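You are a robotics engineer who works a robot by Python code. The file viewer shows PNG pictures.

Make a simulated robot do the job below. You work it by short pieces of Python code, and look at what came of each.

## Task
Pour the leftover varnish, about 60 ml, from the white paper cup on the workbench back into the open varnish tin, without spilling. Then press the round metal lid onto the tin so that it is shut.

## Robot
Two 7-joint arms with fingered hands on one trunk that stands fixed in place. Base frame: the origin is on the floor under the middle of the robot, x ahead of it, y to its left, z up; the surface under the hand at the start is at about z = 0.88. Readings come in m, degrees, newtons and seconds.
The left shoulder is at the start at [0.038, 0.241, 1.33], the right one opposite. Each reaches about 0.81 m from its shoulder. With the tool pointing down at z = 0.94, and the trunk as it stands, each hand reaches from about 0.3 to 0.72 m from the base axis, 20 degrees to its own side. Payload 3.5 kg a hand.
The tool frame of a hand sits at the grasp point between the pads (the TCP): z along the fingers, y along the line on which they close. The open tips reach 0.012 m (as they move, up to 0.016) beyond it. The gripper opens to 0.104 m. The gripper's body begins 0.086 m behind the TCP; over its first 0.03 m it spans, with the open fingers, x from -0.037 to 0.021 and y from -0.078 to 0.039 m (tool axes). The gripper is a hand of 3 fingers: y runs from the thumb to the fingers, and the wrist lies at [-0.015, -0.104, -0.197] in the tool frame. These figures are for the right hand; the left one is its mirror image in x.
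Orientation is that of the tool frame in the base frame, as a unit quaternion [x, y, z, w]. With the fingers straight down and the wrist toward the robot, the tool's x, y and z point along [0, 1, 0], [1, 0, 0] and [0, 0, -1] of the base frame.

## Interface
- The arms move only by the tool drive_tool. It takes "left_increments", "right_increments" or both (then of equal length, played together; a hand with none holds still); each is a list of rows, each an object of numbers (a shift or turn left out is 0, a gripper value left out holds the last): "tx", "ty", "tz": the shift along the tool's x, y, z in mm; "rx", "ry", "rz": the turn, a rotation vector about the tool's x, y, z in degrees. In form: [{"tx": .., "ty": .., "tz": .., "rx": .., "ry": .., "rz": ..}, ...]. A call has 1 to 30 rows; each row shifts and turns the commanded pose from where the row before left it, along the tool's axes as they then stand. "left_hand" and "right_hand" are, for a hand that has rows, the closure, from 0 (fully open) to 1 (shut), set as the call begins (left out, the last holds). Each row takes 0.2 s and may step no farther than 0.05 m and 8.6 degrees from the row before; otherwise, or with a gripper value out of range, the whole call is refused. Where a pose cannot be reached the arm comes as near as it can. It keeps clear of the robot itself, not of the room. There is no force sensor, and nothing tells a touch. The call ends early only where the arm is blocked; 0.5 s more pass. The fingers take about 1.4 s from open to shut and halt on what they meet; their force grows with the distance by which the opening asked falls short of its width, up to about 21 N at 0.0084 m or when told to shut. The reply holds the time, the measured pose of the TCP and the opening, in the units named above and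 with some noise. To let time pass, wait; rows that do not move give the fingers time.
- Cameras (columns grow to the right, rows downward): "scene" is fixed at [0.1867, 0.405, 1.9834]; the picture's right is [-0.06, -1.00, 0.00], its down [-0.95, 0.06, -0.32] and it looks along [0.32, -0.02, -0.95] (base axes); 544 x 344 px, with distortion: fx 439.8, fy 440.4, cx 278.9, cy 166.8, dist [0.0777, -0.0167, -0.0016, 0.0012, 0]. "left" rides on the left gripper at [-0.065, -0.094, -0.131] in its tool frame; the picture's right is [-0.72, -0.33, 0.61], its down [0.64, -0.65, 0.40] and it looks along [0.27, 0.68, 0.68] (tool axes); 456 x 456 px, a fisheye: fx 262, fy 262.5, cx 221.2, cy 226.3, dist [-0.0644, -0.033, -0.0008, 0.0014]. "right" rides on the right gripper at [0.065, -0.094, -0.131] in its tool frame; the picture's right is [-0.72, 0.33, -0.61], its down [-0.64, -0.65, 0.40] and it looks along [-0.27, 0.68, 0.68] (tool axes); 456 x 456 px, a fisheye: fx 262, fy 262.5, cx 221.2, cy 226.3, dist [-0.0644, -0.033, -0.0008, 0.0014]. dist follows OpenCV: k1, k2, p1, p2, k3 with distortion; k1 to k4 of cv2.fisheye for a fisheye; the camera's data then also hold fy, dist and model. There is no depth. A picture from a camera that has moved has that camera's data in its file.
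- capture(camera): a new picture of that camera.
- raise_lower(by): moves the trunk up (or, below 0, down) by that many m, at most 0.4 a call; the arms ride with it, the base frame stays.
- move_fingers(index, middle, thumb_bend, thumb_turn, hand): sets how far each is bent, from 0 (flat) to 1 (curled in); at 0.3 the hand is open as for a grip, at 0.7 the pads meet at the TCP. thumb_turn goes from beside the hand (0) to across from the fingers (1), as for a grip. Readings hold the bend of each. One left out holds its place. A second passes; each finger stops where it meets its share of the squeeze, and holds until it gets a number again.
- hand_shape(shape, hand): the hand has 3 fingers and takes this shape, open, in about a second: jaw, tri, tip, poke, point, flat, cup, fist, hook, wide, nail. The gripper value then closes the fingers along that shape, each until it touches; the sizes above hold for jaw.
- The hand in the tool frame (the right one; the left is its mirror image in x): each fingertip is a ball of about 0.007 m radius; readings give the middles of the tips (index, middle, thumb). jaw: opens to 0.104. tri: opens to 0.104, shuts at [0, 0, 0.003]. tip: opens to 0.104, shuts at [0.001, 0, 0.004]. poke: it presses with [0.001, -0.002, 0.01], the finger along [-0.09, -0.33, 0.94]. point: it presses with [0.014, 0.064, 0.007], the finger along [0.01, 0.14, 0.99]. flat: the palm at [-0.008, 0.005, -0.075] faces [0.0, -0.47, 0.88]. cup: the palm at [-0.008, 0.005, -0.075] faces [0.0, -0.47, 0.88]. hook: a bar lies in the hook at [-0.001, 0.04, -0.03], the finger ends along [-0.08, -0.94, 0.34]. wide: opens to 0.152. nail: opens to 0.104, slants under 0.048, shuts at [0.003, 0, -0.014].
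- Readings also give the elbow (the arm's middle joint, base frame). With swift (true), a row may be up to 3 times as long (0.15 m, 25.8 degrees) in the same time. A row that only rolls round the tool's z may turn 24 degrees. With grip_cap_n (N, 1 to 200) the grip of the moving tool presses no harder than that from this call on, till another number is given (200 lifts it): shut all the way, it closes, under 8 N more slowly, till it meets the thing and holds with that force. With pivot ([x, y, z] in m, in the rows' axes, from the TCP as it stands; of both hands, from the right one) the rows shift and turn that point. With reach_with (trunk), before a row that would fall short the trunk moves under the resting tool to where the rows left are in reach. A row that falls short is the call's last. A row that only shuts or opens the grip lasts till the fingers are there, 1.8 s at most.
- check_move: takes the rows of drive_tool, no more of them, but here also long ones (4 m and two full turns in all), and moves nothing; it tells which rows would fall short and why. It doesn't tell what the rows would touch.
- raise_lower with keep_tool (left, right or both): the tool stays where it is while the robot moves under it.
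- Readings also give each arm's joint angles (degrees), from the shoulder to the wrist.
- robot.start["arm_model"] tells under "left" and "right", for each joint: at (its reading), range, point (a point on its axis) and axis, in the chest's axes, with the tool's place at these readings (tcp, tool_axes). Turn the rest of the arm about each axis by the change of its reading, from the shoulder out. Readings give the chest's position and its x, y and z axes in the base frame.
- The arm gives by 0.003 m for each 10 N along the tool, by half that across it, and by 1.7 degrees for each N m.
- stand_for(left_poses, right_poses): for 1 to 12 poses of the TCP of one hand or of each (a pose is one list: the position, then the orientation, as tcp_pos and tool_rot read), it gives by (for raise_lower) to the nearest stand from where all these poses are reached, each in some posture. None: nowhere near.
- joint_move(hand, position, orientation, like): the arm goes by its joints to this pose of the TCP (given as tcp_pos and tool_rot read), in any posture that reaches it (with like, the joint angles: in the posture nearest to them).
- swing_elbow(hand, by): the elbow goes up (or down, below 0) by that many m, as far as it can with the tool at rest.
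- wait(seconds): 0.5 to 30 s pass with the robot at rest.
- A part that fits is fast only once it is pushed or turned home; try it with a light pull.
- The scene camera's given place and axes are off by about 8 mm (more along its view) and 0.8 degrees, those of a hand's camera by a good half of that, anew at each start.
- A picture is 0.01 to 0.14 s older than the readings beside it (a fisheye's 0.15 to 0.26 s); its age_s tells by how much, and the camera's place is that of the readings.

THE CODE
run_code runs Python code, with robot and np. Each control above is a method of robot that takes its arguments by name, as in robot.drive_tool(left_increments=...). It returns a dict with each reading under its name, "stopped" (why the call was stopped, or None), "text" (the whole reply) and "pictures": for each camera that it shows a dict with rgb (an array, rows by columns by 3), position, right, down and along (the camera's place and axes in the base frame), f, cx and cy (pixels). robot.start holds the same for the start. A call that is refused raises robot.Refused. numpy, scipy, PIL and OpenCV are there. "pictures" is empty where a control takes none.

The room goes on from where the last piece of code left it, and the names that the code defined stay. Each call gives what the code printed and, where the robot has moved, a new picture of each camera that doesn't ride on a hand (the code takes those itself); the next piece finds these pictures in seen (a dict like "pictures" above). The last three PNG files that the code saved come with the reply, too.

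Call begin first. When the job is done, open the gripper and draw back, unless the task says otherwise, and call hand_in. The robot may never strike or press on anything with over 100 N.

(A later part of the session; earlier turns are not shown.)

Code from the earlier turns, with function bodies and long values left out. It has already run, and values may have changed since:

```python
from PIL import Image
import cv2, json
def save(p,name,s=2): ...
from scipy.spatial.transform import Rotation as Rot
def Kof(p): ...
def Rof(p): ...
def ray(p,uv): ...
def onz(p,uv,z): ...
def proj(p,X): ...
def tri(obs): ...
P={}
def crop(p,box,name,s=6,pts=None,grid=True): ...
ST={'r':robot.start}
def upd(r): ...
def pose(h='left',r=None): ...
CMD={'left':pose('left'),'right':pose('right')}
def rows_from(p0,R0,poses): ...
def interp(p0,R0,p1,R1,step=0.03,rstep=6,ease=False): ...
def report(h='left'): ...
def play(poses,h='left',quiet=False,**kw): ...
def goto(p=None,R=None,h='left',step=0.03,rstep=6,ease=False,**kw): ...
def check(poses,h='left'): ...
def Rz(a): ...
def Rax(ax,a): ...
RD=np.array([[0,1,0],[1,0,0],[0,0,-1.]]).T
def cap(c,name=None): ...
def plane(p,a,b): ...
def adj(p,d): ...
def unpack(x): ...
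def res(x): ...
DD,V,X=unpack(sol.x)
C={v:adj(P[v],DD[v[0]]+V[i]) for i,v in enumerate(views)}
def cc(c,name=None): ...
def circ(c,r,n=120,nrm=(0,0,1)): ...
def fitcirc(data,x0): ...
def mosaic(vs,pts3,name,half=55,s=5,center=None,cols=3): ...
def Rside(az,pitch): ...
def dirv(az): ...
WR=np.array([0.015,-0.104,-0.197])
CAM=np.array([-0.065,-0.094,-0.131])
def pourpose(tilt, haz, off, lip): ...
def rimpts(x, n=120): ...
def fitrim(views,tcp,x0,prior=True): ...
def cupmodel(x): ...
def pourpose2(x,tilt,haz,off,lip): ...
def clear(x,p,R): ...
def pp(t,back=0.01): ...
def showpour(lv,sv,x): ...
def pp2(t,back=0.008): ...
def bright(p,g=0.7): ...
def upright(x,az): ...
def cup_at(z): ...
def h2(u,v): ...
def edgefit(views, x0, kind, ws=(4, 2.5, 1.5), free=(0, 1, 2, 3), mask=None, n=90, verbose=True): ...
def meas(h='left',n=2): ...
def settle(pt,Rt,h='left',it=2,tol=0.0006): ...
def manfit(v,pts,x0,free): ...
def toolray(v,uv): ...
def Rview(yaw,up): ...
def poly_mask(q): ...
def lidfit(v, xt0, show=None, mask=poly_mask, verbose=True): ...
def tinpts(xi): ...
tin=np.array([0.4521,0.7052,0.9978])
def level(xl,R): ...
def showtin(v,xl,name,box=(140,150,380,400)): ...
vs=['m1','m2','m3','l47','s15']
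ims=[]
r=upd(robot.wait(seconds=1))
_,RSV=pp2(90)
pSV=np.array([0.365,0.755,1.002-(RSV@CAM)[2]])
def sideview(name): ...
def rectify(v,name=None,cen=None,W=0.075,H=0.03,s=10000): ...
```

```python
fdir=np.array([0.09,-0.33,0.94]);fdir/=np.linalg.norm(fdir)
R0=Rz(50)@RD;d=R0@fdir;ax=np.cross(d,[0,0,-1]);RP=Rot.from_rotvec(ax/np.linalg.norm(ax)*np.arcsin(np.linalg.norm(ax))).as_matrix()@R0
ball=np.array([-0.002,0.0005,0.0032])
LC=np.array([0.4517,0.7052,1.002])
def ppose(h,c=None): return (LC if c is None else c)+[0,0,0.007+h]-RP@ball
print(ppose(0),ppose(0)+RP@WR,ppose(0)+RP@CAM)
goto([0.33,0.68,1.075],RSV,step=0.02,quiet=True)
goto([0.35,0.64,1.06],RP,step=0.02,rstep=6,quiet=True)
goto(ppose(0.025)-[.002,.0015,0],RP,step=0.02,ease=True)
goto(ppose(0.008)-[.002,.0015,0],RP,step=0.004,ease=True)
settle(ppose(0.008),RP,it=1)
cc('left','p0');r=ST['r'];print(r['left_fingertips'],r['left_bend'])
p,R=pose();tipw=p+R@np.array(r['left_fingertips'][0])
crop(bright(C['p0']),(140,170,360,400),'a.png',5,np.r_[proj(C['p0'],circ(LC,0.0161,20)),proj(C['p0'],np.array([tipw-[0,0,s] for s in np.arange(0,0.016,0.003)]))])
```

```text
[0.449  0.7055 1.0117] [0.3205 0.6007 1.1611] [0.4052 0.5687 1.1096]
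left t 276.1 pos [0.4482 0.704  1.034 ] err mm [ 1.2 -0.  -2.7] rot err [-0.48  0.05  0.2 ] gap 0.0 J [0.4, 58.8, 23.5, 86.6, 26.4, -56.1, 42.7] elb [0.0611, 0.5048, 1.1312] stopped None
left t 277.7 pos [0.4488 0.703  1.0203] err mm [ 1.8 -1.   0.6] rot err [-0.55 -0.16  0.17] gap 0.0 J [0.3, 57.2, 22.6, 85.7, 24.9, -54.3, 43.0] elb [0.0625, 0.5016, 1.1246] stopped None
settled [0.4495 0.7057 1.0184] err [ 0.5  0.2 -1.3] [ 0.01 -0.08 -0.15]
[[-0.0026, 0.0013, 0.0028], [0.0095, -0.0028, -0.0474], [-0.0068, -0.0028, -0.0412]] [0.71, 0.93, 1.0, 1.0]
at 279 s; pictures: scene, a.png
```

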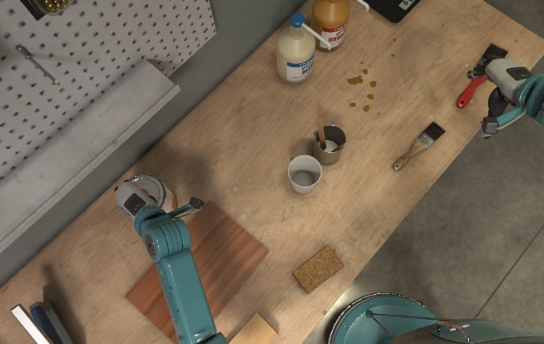

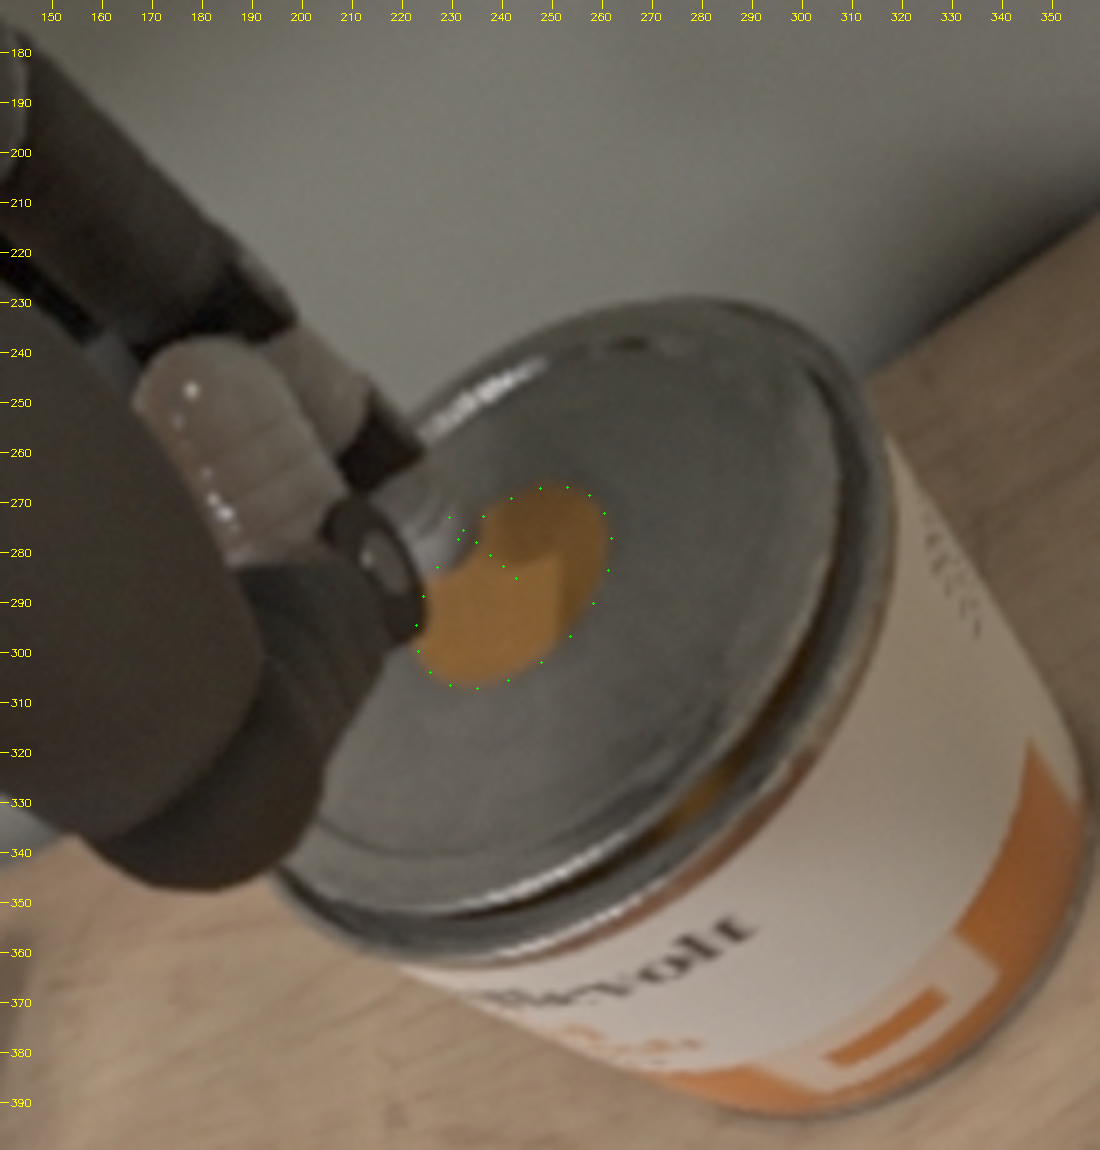

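```python
base=CMD['left'][0].copy();p00,_=pose();off=p00-base
def pstep(dz,name):
    ok=goto(base-[0,0,dz],step=0.0015,quiet=True)
    r=upd(robot.wait(seconds=0.6));p,R=pose();e=p-(CMD['left'][0]+off)
    cc('left',name)
    print(name,'dz',dz,'tcp',p,'give mm',np.round(e*1000,1),'~N',round(e[2]/0.0003),'rot',np.round(Rot.from_matrix(R@RP.T).as_rotvec(degrees=True),1),r['left_fingertips'][0],r['left_bend'][0],ok)
    return ok
names_=[]
for i,dz in enumerate([0.007,0.010,0.013,0.016]):
    names_.append('p%d'%(i+1))
    if not pstep(dz,names_[-1]): break
ims=[crop(bright(C[k]),(180,210,330,380),None,5) for k in names_]
Image.fromarray(np.vstack([np.hstack(ims[:2]),np.hstack((ims+ims)[2:4])])).save('a.png')
```

```text
p1 dz 0.007 tcp [0.4494 0.7063 1.0107] give mm [-0.1  0.6 -0.7] ~N -2 rot [ 0.  -0.1 -0.2] [-0.0026, 0.0013, 0.0028] 0.71 True
p2 dz 0.01 tcp [0.4484 0.705  1.0102] give mm [-1.1 -0.7  1.8] ~N 6 rot [-0.  -0.2 -0.2] [-0.0022, -0.0004, 0.0031] 0.71 True
p3 dz 0.013 tcp [0.4483 0.7047 1.0102] give mm [-1.2 -1.   4.8] ~N 16 rot [ 0.2 -0.3 -0.4] [-0.0022, -0.0004, 0.0031] 0.71 True
p4 dz 0.016 tcp [0.4491 0.7049 1.0095] give mm [-0.4 -0.8  7.1] ~N 24 rot [ 0.3 -0.5 -0.5] [-0.0018, 0.0018, 0.0031] 0.71 True
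at 286 s; pictures: scene, a.png
```

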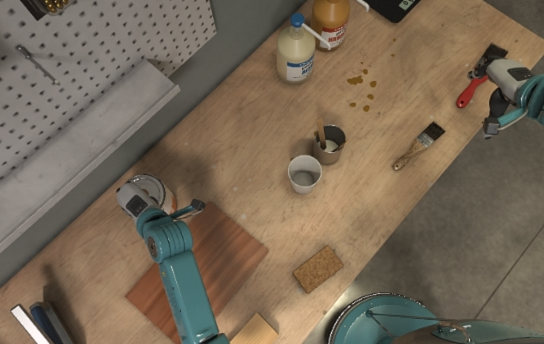

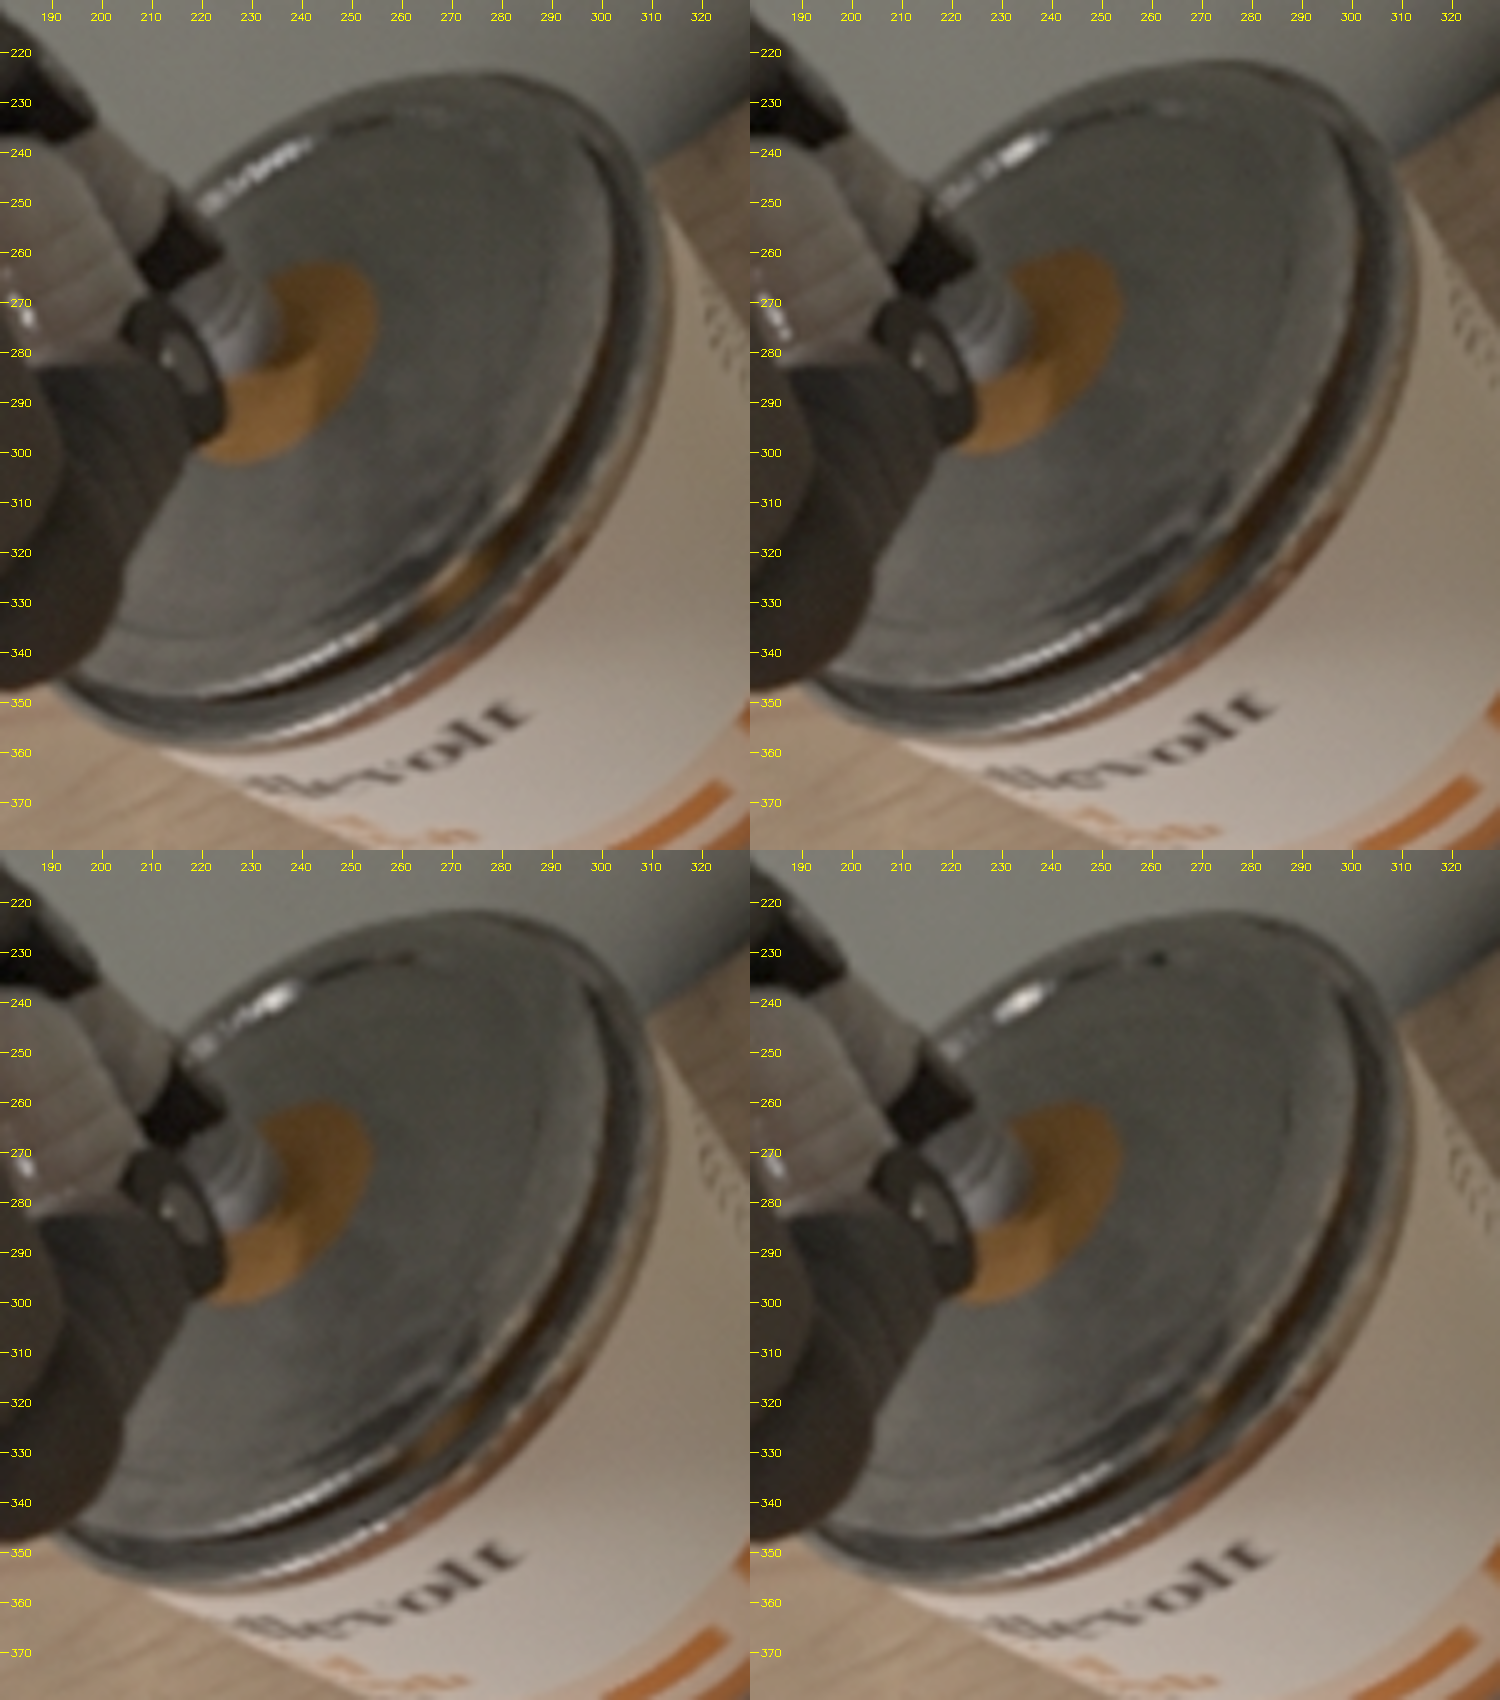

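```python
names_=[]
for i,dz in enumerate([0.018,0.020,0.022]):
    names_.append('p%d'%(i+5))
    if not pstep(dz,names_[-1]): break
    if pose()[0][2]<1.0072: break
ims=[crop(bright(C[k]),(180,210,330,380),None,5) for k in ['p4']+names_]
Image.fromarray(np.vstack([np.hstack(ims[:2]),np.hstack((ims+ims)[2:4])])).save('a.png')
```

```text
p5 dz 0.018 tcp [0.4506 0.7076 1.0087] give mm [1.1 1.9 8.3] ~N 28 rot [ 0.4 -0.7 -0.3] [-0.0021, 0.0026, 0.004] 0.69 True
p6 dz 0.02 tcp [0.4511 0.7067 1.0085] give mm [ 1.6  1.  10.1] ~N 34 rot [ 0.5 -0.8 -0.5] [-0.0024, 0.0017, 0.0042] 0.7 True
p7 dz 0.022 tcp [0.4513 0.7061 1.0088] give mm [ 1.8  0.4 12.4] ~N 41 rot [ 0.6 -1.  -0.5] [-0.0015, 0.0, 0.0038] 0.71 True
at 291 s; pictures: scene, a.png
```

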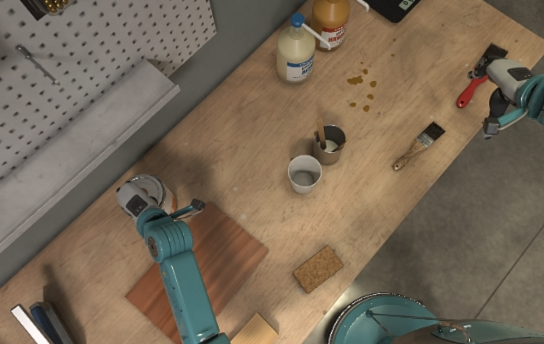

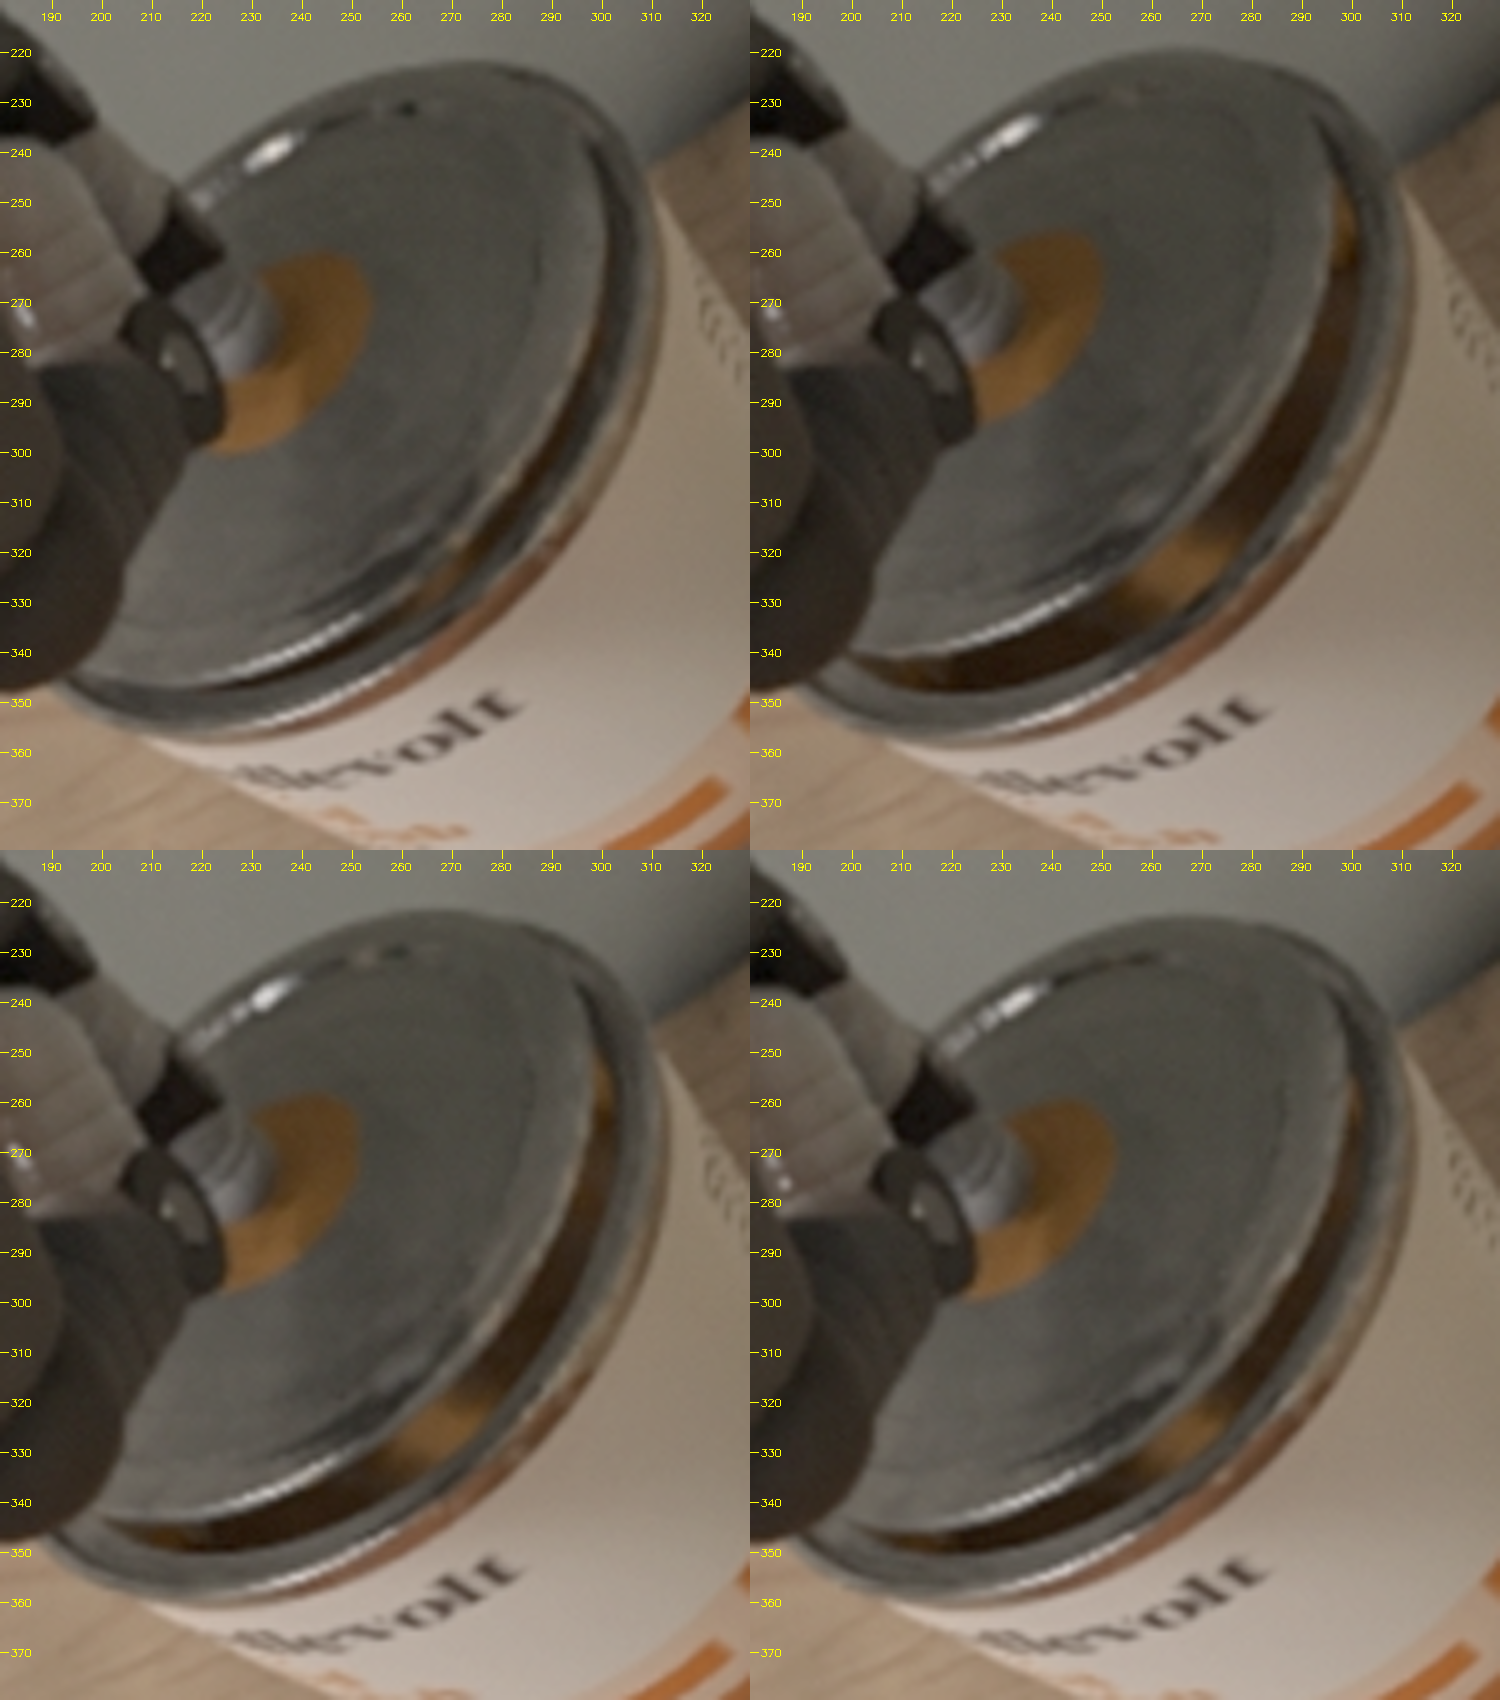

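```python
pstep(0.013,'p8');pstep(0.002,'p9')
ims=[crop(bright(C[k]),(180,210,330,380),None,5) for k in ['p0','p7','p8','p9']]
Image.fromarray(np.vstack([np.hstack(ims[:2]),np.hstack(ims[2:])])).save('a.png')
```

```text
p8 dz 0.013 tcp [0.4482 0.7062 1.01  ] give mm [-1.3  0.5  4.6] ~N 15 rot [ 0.1 -0.2 -0.2] [-0.0027, -0.0016, 0.002] 0.72 True
p9 dz 0.002 tcp [0.4496 0.7077 1.0172] give mm [0.1 2.  0.8] ~N 3 rot [ 0.  -0.1 -0.2] [-0.0023, 0.0003, 0.003] 0.71 True
at 296 s; pictures: scene, a.png
```

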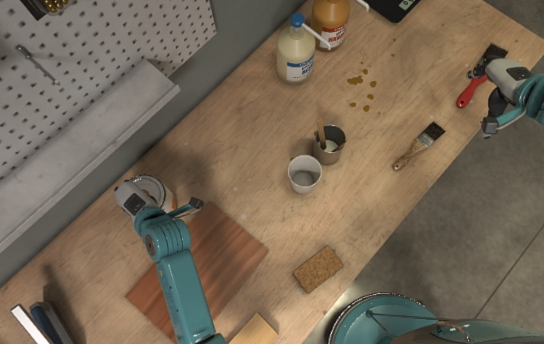

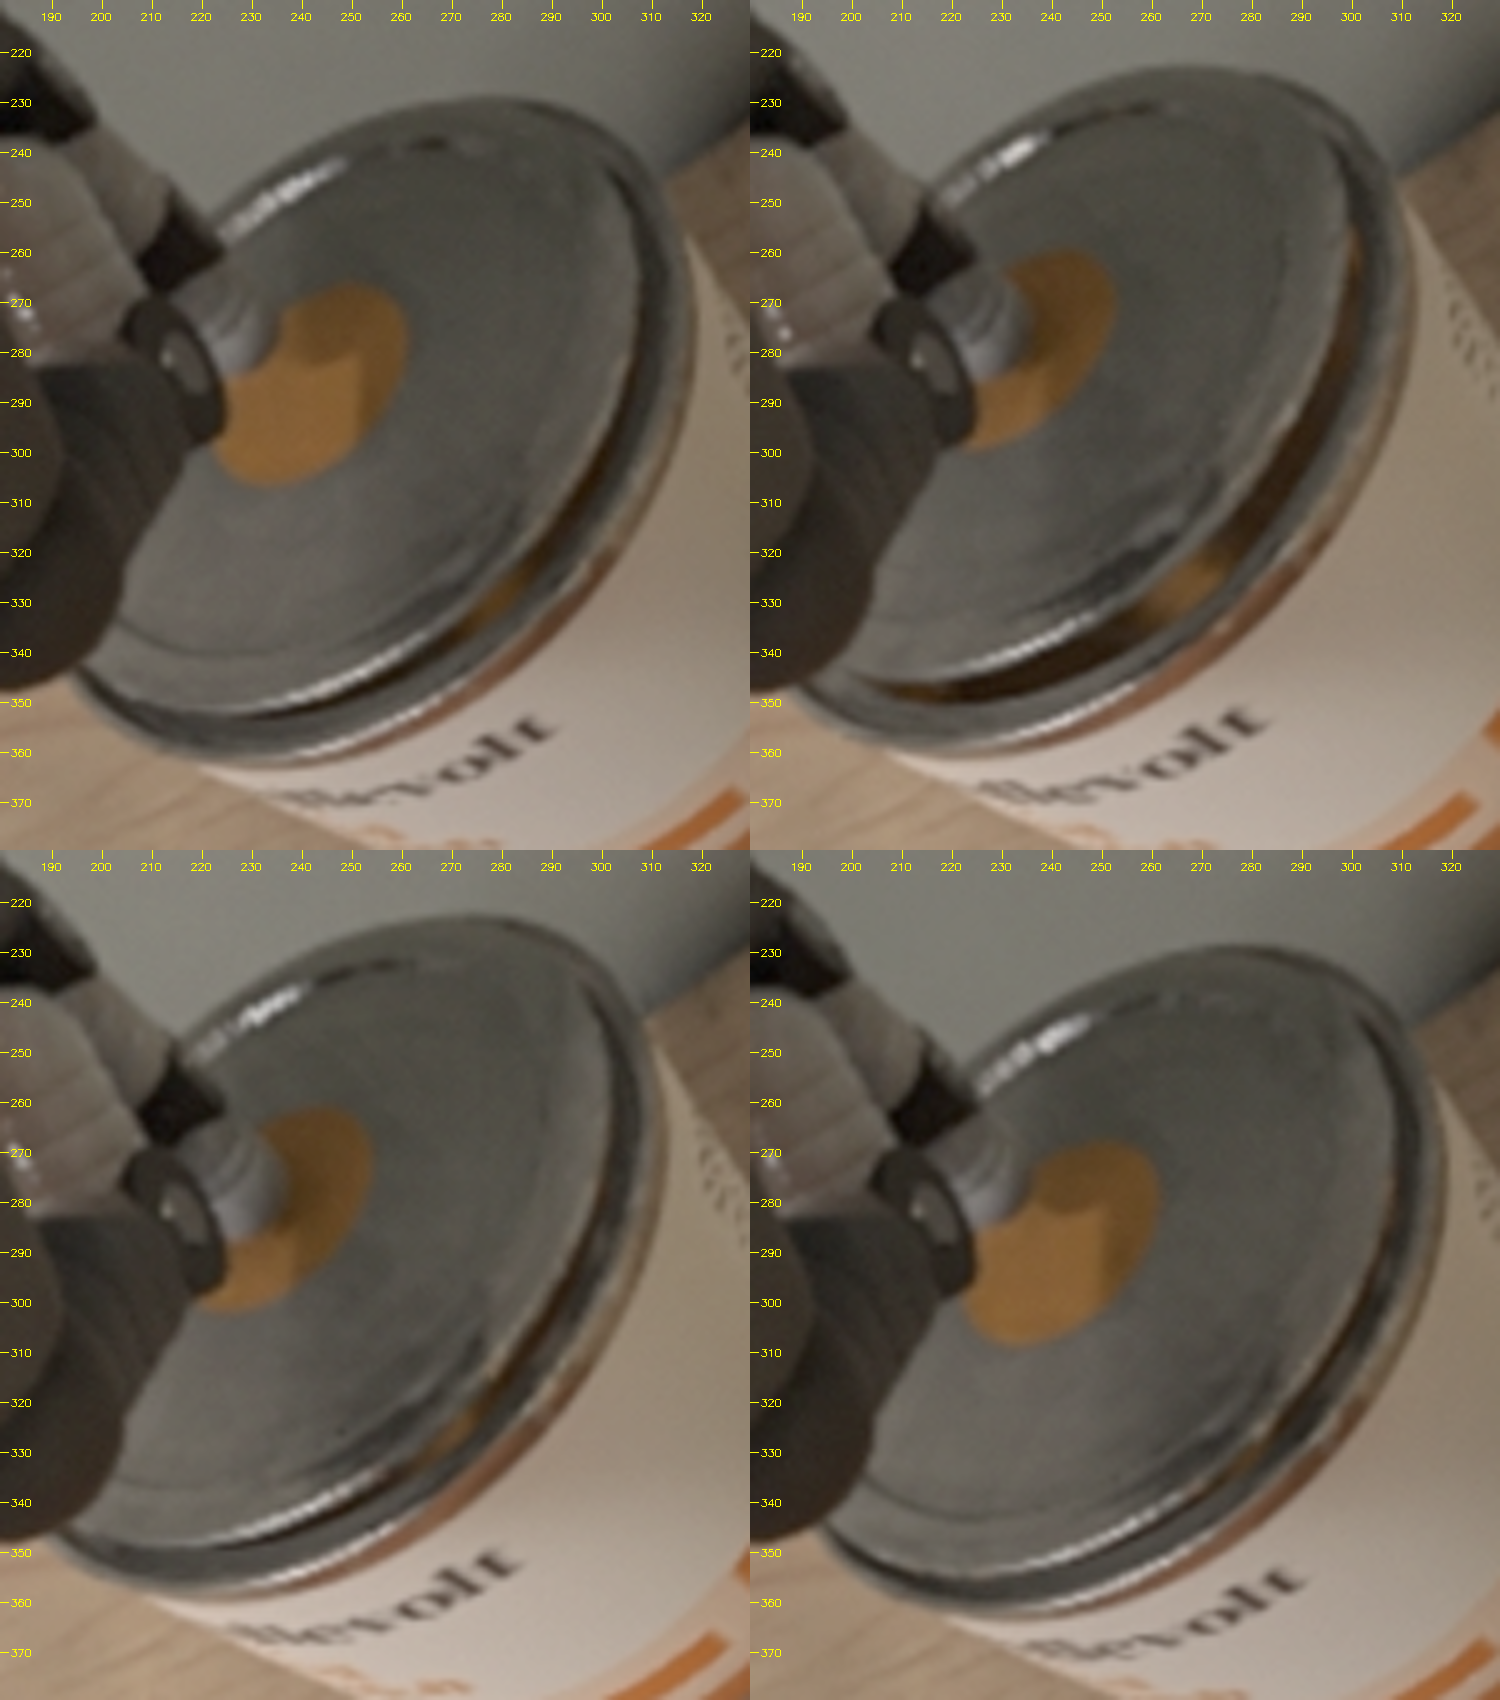

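```python
goto(CMD['left'][0]+[0,0,0.025],step=0.008,quiet=True)
goto([0.35,0.64,1.06],RP,step=0.02,quiet=True)
sideview('v1')
# scene: average several frames, compare the dot with the mouth as seen while open
fr=[cc('scene') for i in range(4)];Sm=dict(fr[0]);Sm['rgb']=np.mean([f['rgb'] for f in fr],0)
for k in ['s0','s8','s11','s12']:
    v=C[k] if k in C else adj(P[k],DD['s'])
    v=adj(P[k],DD['s'])
    mo=edgefit([v],[0.452,0.705,0.997,0.046],'dot',free=(0,1,3),ws=(2,1.5,1.2))
for v in [C['s15'],Sm]:
    edgefit([v],[0.452,0.705,1.002,0.0161],'dot',free=(0,1,3),ws=(2,1.5,1.2))
    edgefit([v],[0.452,0.705,1.0025,0.0412],'ring',free=(0,1,3),ws=(1.5,1.2))
Image.fromarray(np.vstack([rectify('v0')[150:500],rectify('v1')[150:500]])).save('a.png')
RSV2=Rz(-55)@RSV
cam2=np.array([*(tin[:2]+0.15*dirv(185)[:2]),1.003]);pSV2=cam2-RSV2@CAM
print(pSV2,pSV2+RSV2@WR)
check([(pSV+[0,0.02,0.02],Rz(-20)@RSV),(pSV2,RSV2)])
RSV3=Rz(15)@RSV
cam3=np.array([*(tin[:2]+0.19*dirv(-72)[:2]),1.022]);pSV3=cam3-RSV3@CAM
print(pSV3,pSV3+RSV3@WR)
check([(np.array([0.36,0.66,1.09]),RSV),(pSV3,RSV3)])
```

```text
left t 303.1 pos [0.3665 0.7566 1.0577] err mm [ 1.5  1.6 -1.7] rot err [-0.16 -0.11 -0.27] gap 0.0 J [-1.1, 32.7, 26.3, 84.7, -77.6, -49.3, 88.0] elb [0.0516, 0.4189, 1.0322] stopped None
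dot [0.4524 0.7045 0.997  0.0451 0.     0.    ] n [90] med 0.11
dot [0.4523 0.7044 0.997  0.045  0.     0.    ] n [90] med 0.11
dot [0.4524 0.7044 0.997  0.045  0.     0.    ] n [89] med 0.11
dot [0.4524 0.7044 0.997  0.045  0.     0.    ] n [89] med 0.11
dot [0.4532 0.7064 1.002  0.0151 0.     0.    ] n [90] med 0.1
ring [0.4534 0.7066 1.0025 0.0401 0.     0.    ] n [61] med 0.15
dot [0.452 0.705 1.002 0.015 0.    0.   ] n [90] med 0.1
ring [0.4518 0.7048 1.0025 0.0403 0.     0.    ] n [54] med 0.18
[0.425  0.8015 1.0604] [0.2131 0.7379 1.0302]
left hand would fall short: row 2 (row 2: joint 7 at its end (1 is at the shoulder); short by 0.024 m and 13.0 degrees; another posture of the arm reaches the last pose; with reach_with the robot looks for a place from which the rows are in reach)
left fingertips at the last pose, as now bent (base frame): [[0.43, 0.801, 1.058], [0.382, 0.791, 1.073], [0.393, 0.78, 1.069]]
[0.4499 0.6768 1.0794] [0.4372 0.456  1.0492]
every row is in reach
left fingertips at the last pose, as now bent (base frame): [[0.454, 0.681, 1.078], [0.447, 0.632, 1.093], [0.461, 0.638, 1.089]]
at 304 s; pictures: scene, a.png
```

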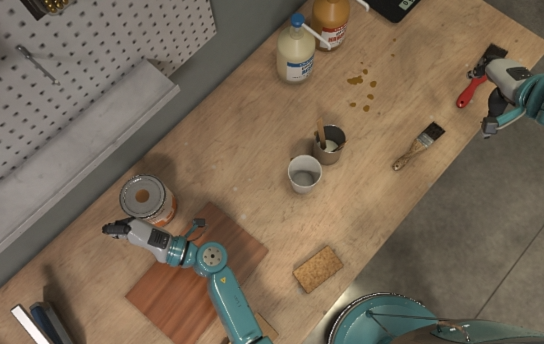

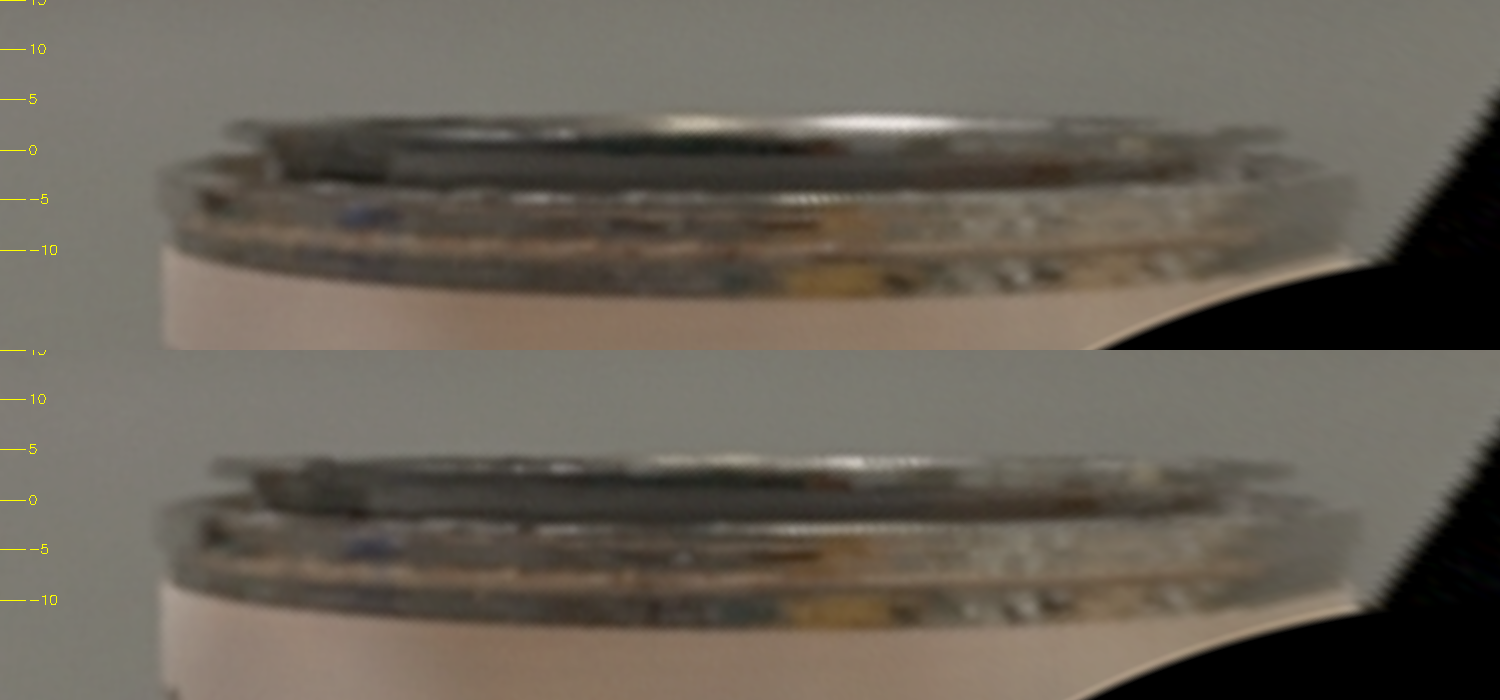

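```python
goto([0.32,0.68,1.075],RSV,step=0.02,quiet=True)
RJ=Rz(50)@RD
goto([0.35,0.62,1.06],RJ,step=0.02,rstep=6,quiet=True)
robot.hand_shape(shape='jaw',hand='left')
r=upd(robot.drive_tool(left_increments=[{}]*8,left_hand=1.0));r=upd(robot.wait(seconds=0.5));print(r['left_fingertips'],r['left_bend'],r['left_finger_gap'])
cen=np.array([0.0008,0.0,0.0107])
LC=np.array([0.4520,0.7050,1.002])
def jpose(h): return LC+[0,0,h]-RJ@cen
goto(jpose(0.02)-[.002,.0015,0],RJ,step=0.02,ease=True)
goto(jpose(0.007)-[.002,.0015,0],RJ,step=0.004,ease=True)
settle(jpose(0.006),RJ,it=1)
cc('left','q0');r=ST['r']
p,R=pose();tipw=p+R@np.array([0.0008,0,0.003])
crop(bright(C['q0']),(140,170,360,400),'a.png',5,np.r_[proj(C['q0'],circ(LC,0.0161,20)),proj(C['q0'],circ([*LC[:2],0.989],0.0532,60)),proj(C['q0'],np.array([tipw-[0,0,s] for s in np.arange(0,0.015,0.0035)]))])
```

```text
[[-0.0068, 0.0014, 0.0042], [0.0124, 0.0011, 0.0012], [0.0008, -0.001, 0.0008]] [0.71, 0.72, 0.73, 1.0] 0.0001
left t 317.7 pos [0.4521 0.7022 1.0325] err mm [ 1.5 -0.8 -0.2] rot err [-0.29 -0.14  0.23] gap 0.0001 J [31.7, 55.1, 13.8, 67.8, 27.3, -77.9, 20.8] elb [0.1496, 0.4938, 1.1437] stopped None
left t 319.2 pos [0.4521 0.7035 1.0199] err mm [1.5 0.5 0.2] rot err [-0.19 -0.18  0.23] gap 0.0001 J [30.1, 54.5, 14.4, 67.4, 27.1, -76.1, 20.9] elb [0.1475, 0.4898, 1.1403] stopped None
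settled [0.4519 0.7037 1.0186] err [-0.7 -0.8 -0.1] [-0.14  0.29 -0.24]
at 321 s; pictures: scene, a.png
```

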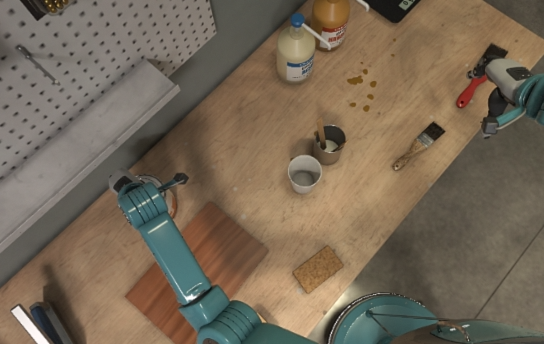

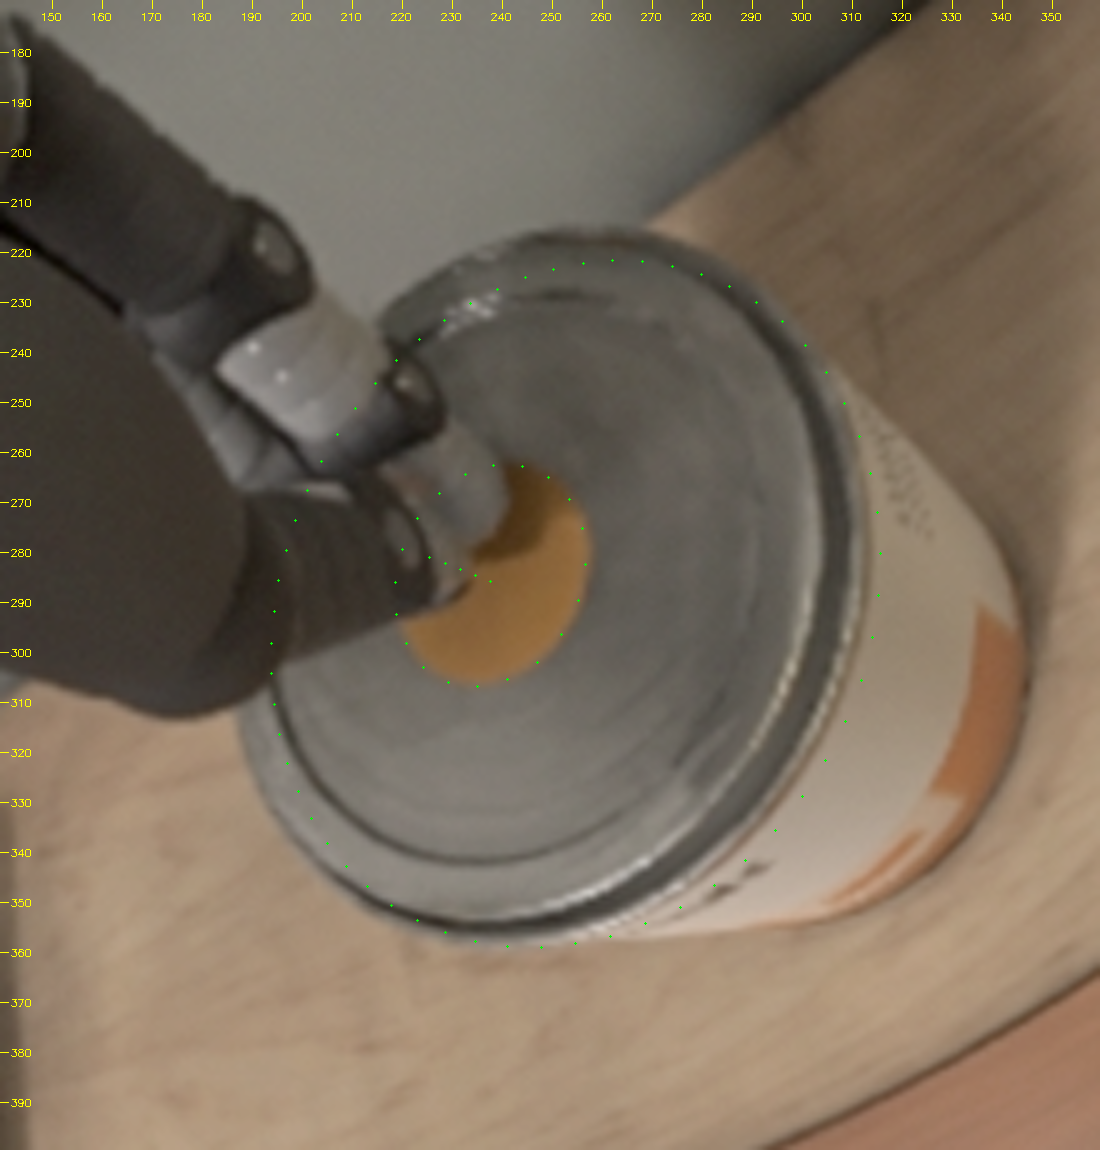

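```python
def hm(vi,q):
    hid=np.array([[0,150],[145,170],[195,205],[232,240],[245,262],[240,280],[236,292],[200,306],[190,318],[0,330]],np.float32)
    return np.array([cv2.pointPolygonTest(hid,(float(a),float(b_)),True)<-2 for a,b_ in q])
def track(v):
    d=edgefit([C[v]],[*LC,0.0161],'dot',free=(0,1),ws=(6,3,1.5),mask=hm,verbose=False)
    rg=edgefit([C[v]],[*d[:2],1.0028,0.0412],'ring',free=(0,1),ws=(2.5,1.5),mask=hm,verbose=False)
    t=edgefit([C[v]],[0.4524,0.7044,0.9962,0.0538],'metal',free=(0,1),ws=(4,2.5,1.5),mask=hm,verbose=False)
    print('   offset mm dot',np.round((d-t)[:2]*1000,1),'ring',np.round((rg-t)[:2]*1000,1),'tin',t[:2]);return (d-t)[:2]
goto(CMD['left'][0]+0.003*RJ[:,0]+[0.0005,0.0005,0],quiet=True)
upd(robot.wait(seconds=0.5));cc('left','q0');track('q0')
base=CMD['left'][0].copy();p00,_=pose();off=p00-base;print(p00)
RP=RJ
def qstep(dz,name,lat=(0,0)):
    ok=goto(base+[lat[0],lat[1],-dz],step=0.0015,quiet=True)
    r=upd(robot.wait(seconds=0.6));p,R=pose();e=p-(CMD['left'][0]+off)
    cc('left',name)
    print(name,'dz',dz,'tcp',p,'give mm',np.round(e*1000,1),'~N',round(e[2]/0.0003),'rot',np.round(Rot.from_matrix(R@RP.T).as_rotvec(degrees=True),1),r['left_fingertips'],ok)
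    return track(name)
names_=[]
for i,dz in enumerate([0.007,0.011,0.015]):
    names_.append('q%d'%(i+1));o=qstep(dz,names_[-1])
ims=[crop(bright(C[k]),(170,200,330,370),None,5) for k in ['q0']+names_]
Image.fromarray(np.vstack([np.hstack(ims[:2]),np.hstack((ims+ims)[2:4])])).save('a.png')
```

```text
offset mm dot [ 0.5 -1.3] ring [ 0.6 -1.2] tin [0.4514 0.7066]
[0.4496 0.7073 1.0188]
q1 dz 0.007 tcp [0.4495 0.7064 1.0109] give mm [-0.1 -0.9 -0.9] ~N -3 rot [-0.2  0.2 -0.3] [[-0.0068, 0.0014, 0.0042], [0.0124, 0.0011, 0.0012], [0.0008, -0.001, 0.0008]] True
   offset mm dot [ 0.2 -1.8] ring [ 0.5 -1.7] tin [0.4513 0.7059]
q2 dz 0.011 tcp [0.45   0.7068 1.0106] give mm [ 0.4 -0.5  2.8] ~N 9 rot [-0.  -0.1 -0.2] [[-0.0068, 0.0014, 0.0042], [0.0124, 0.0011, 0.0012], [0.0015, -0.0027, 0.0014]] True
   offset mm dot [ 0.4 -1.6] ring [ 0.5 -1.4] tin [0.452  0.7071]
q3 dz 0.015 tcp [0.4524 0.7085 1.0118] give mm [2.8 1.2 8. ] ~N 27 rot [ 0.  -0.3 -0.2] [[-0.0055, 0.0007, 0.0023], [0.0124, 0.0011, 0.0012], [0.0015, -0.0027, 0.0014]] True
   offset mm dot [ 0.3 -1.5] ring [ 0.5 -1.4] tin [0.451 0.707]
at 326 s; pictures: scene, a.png
```

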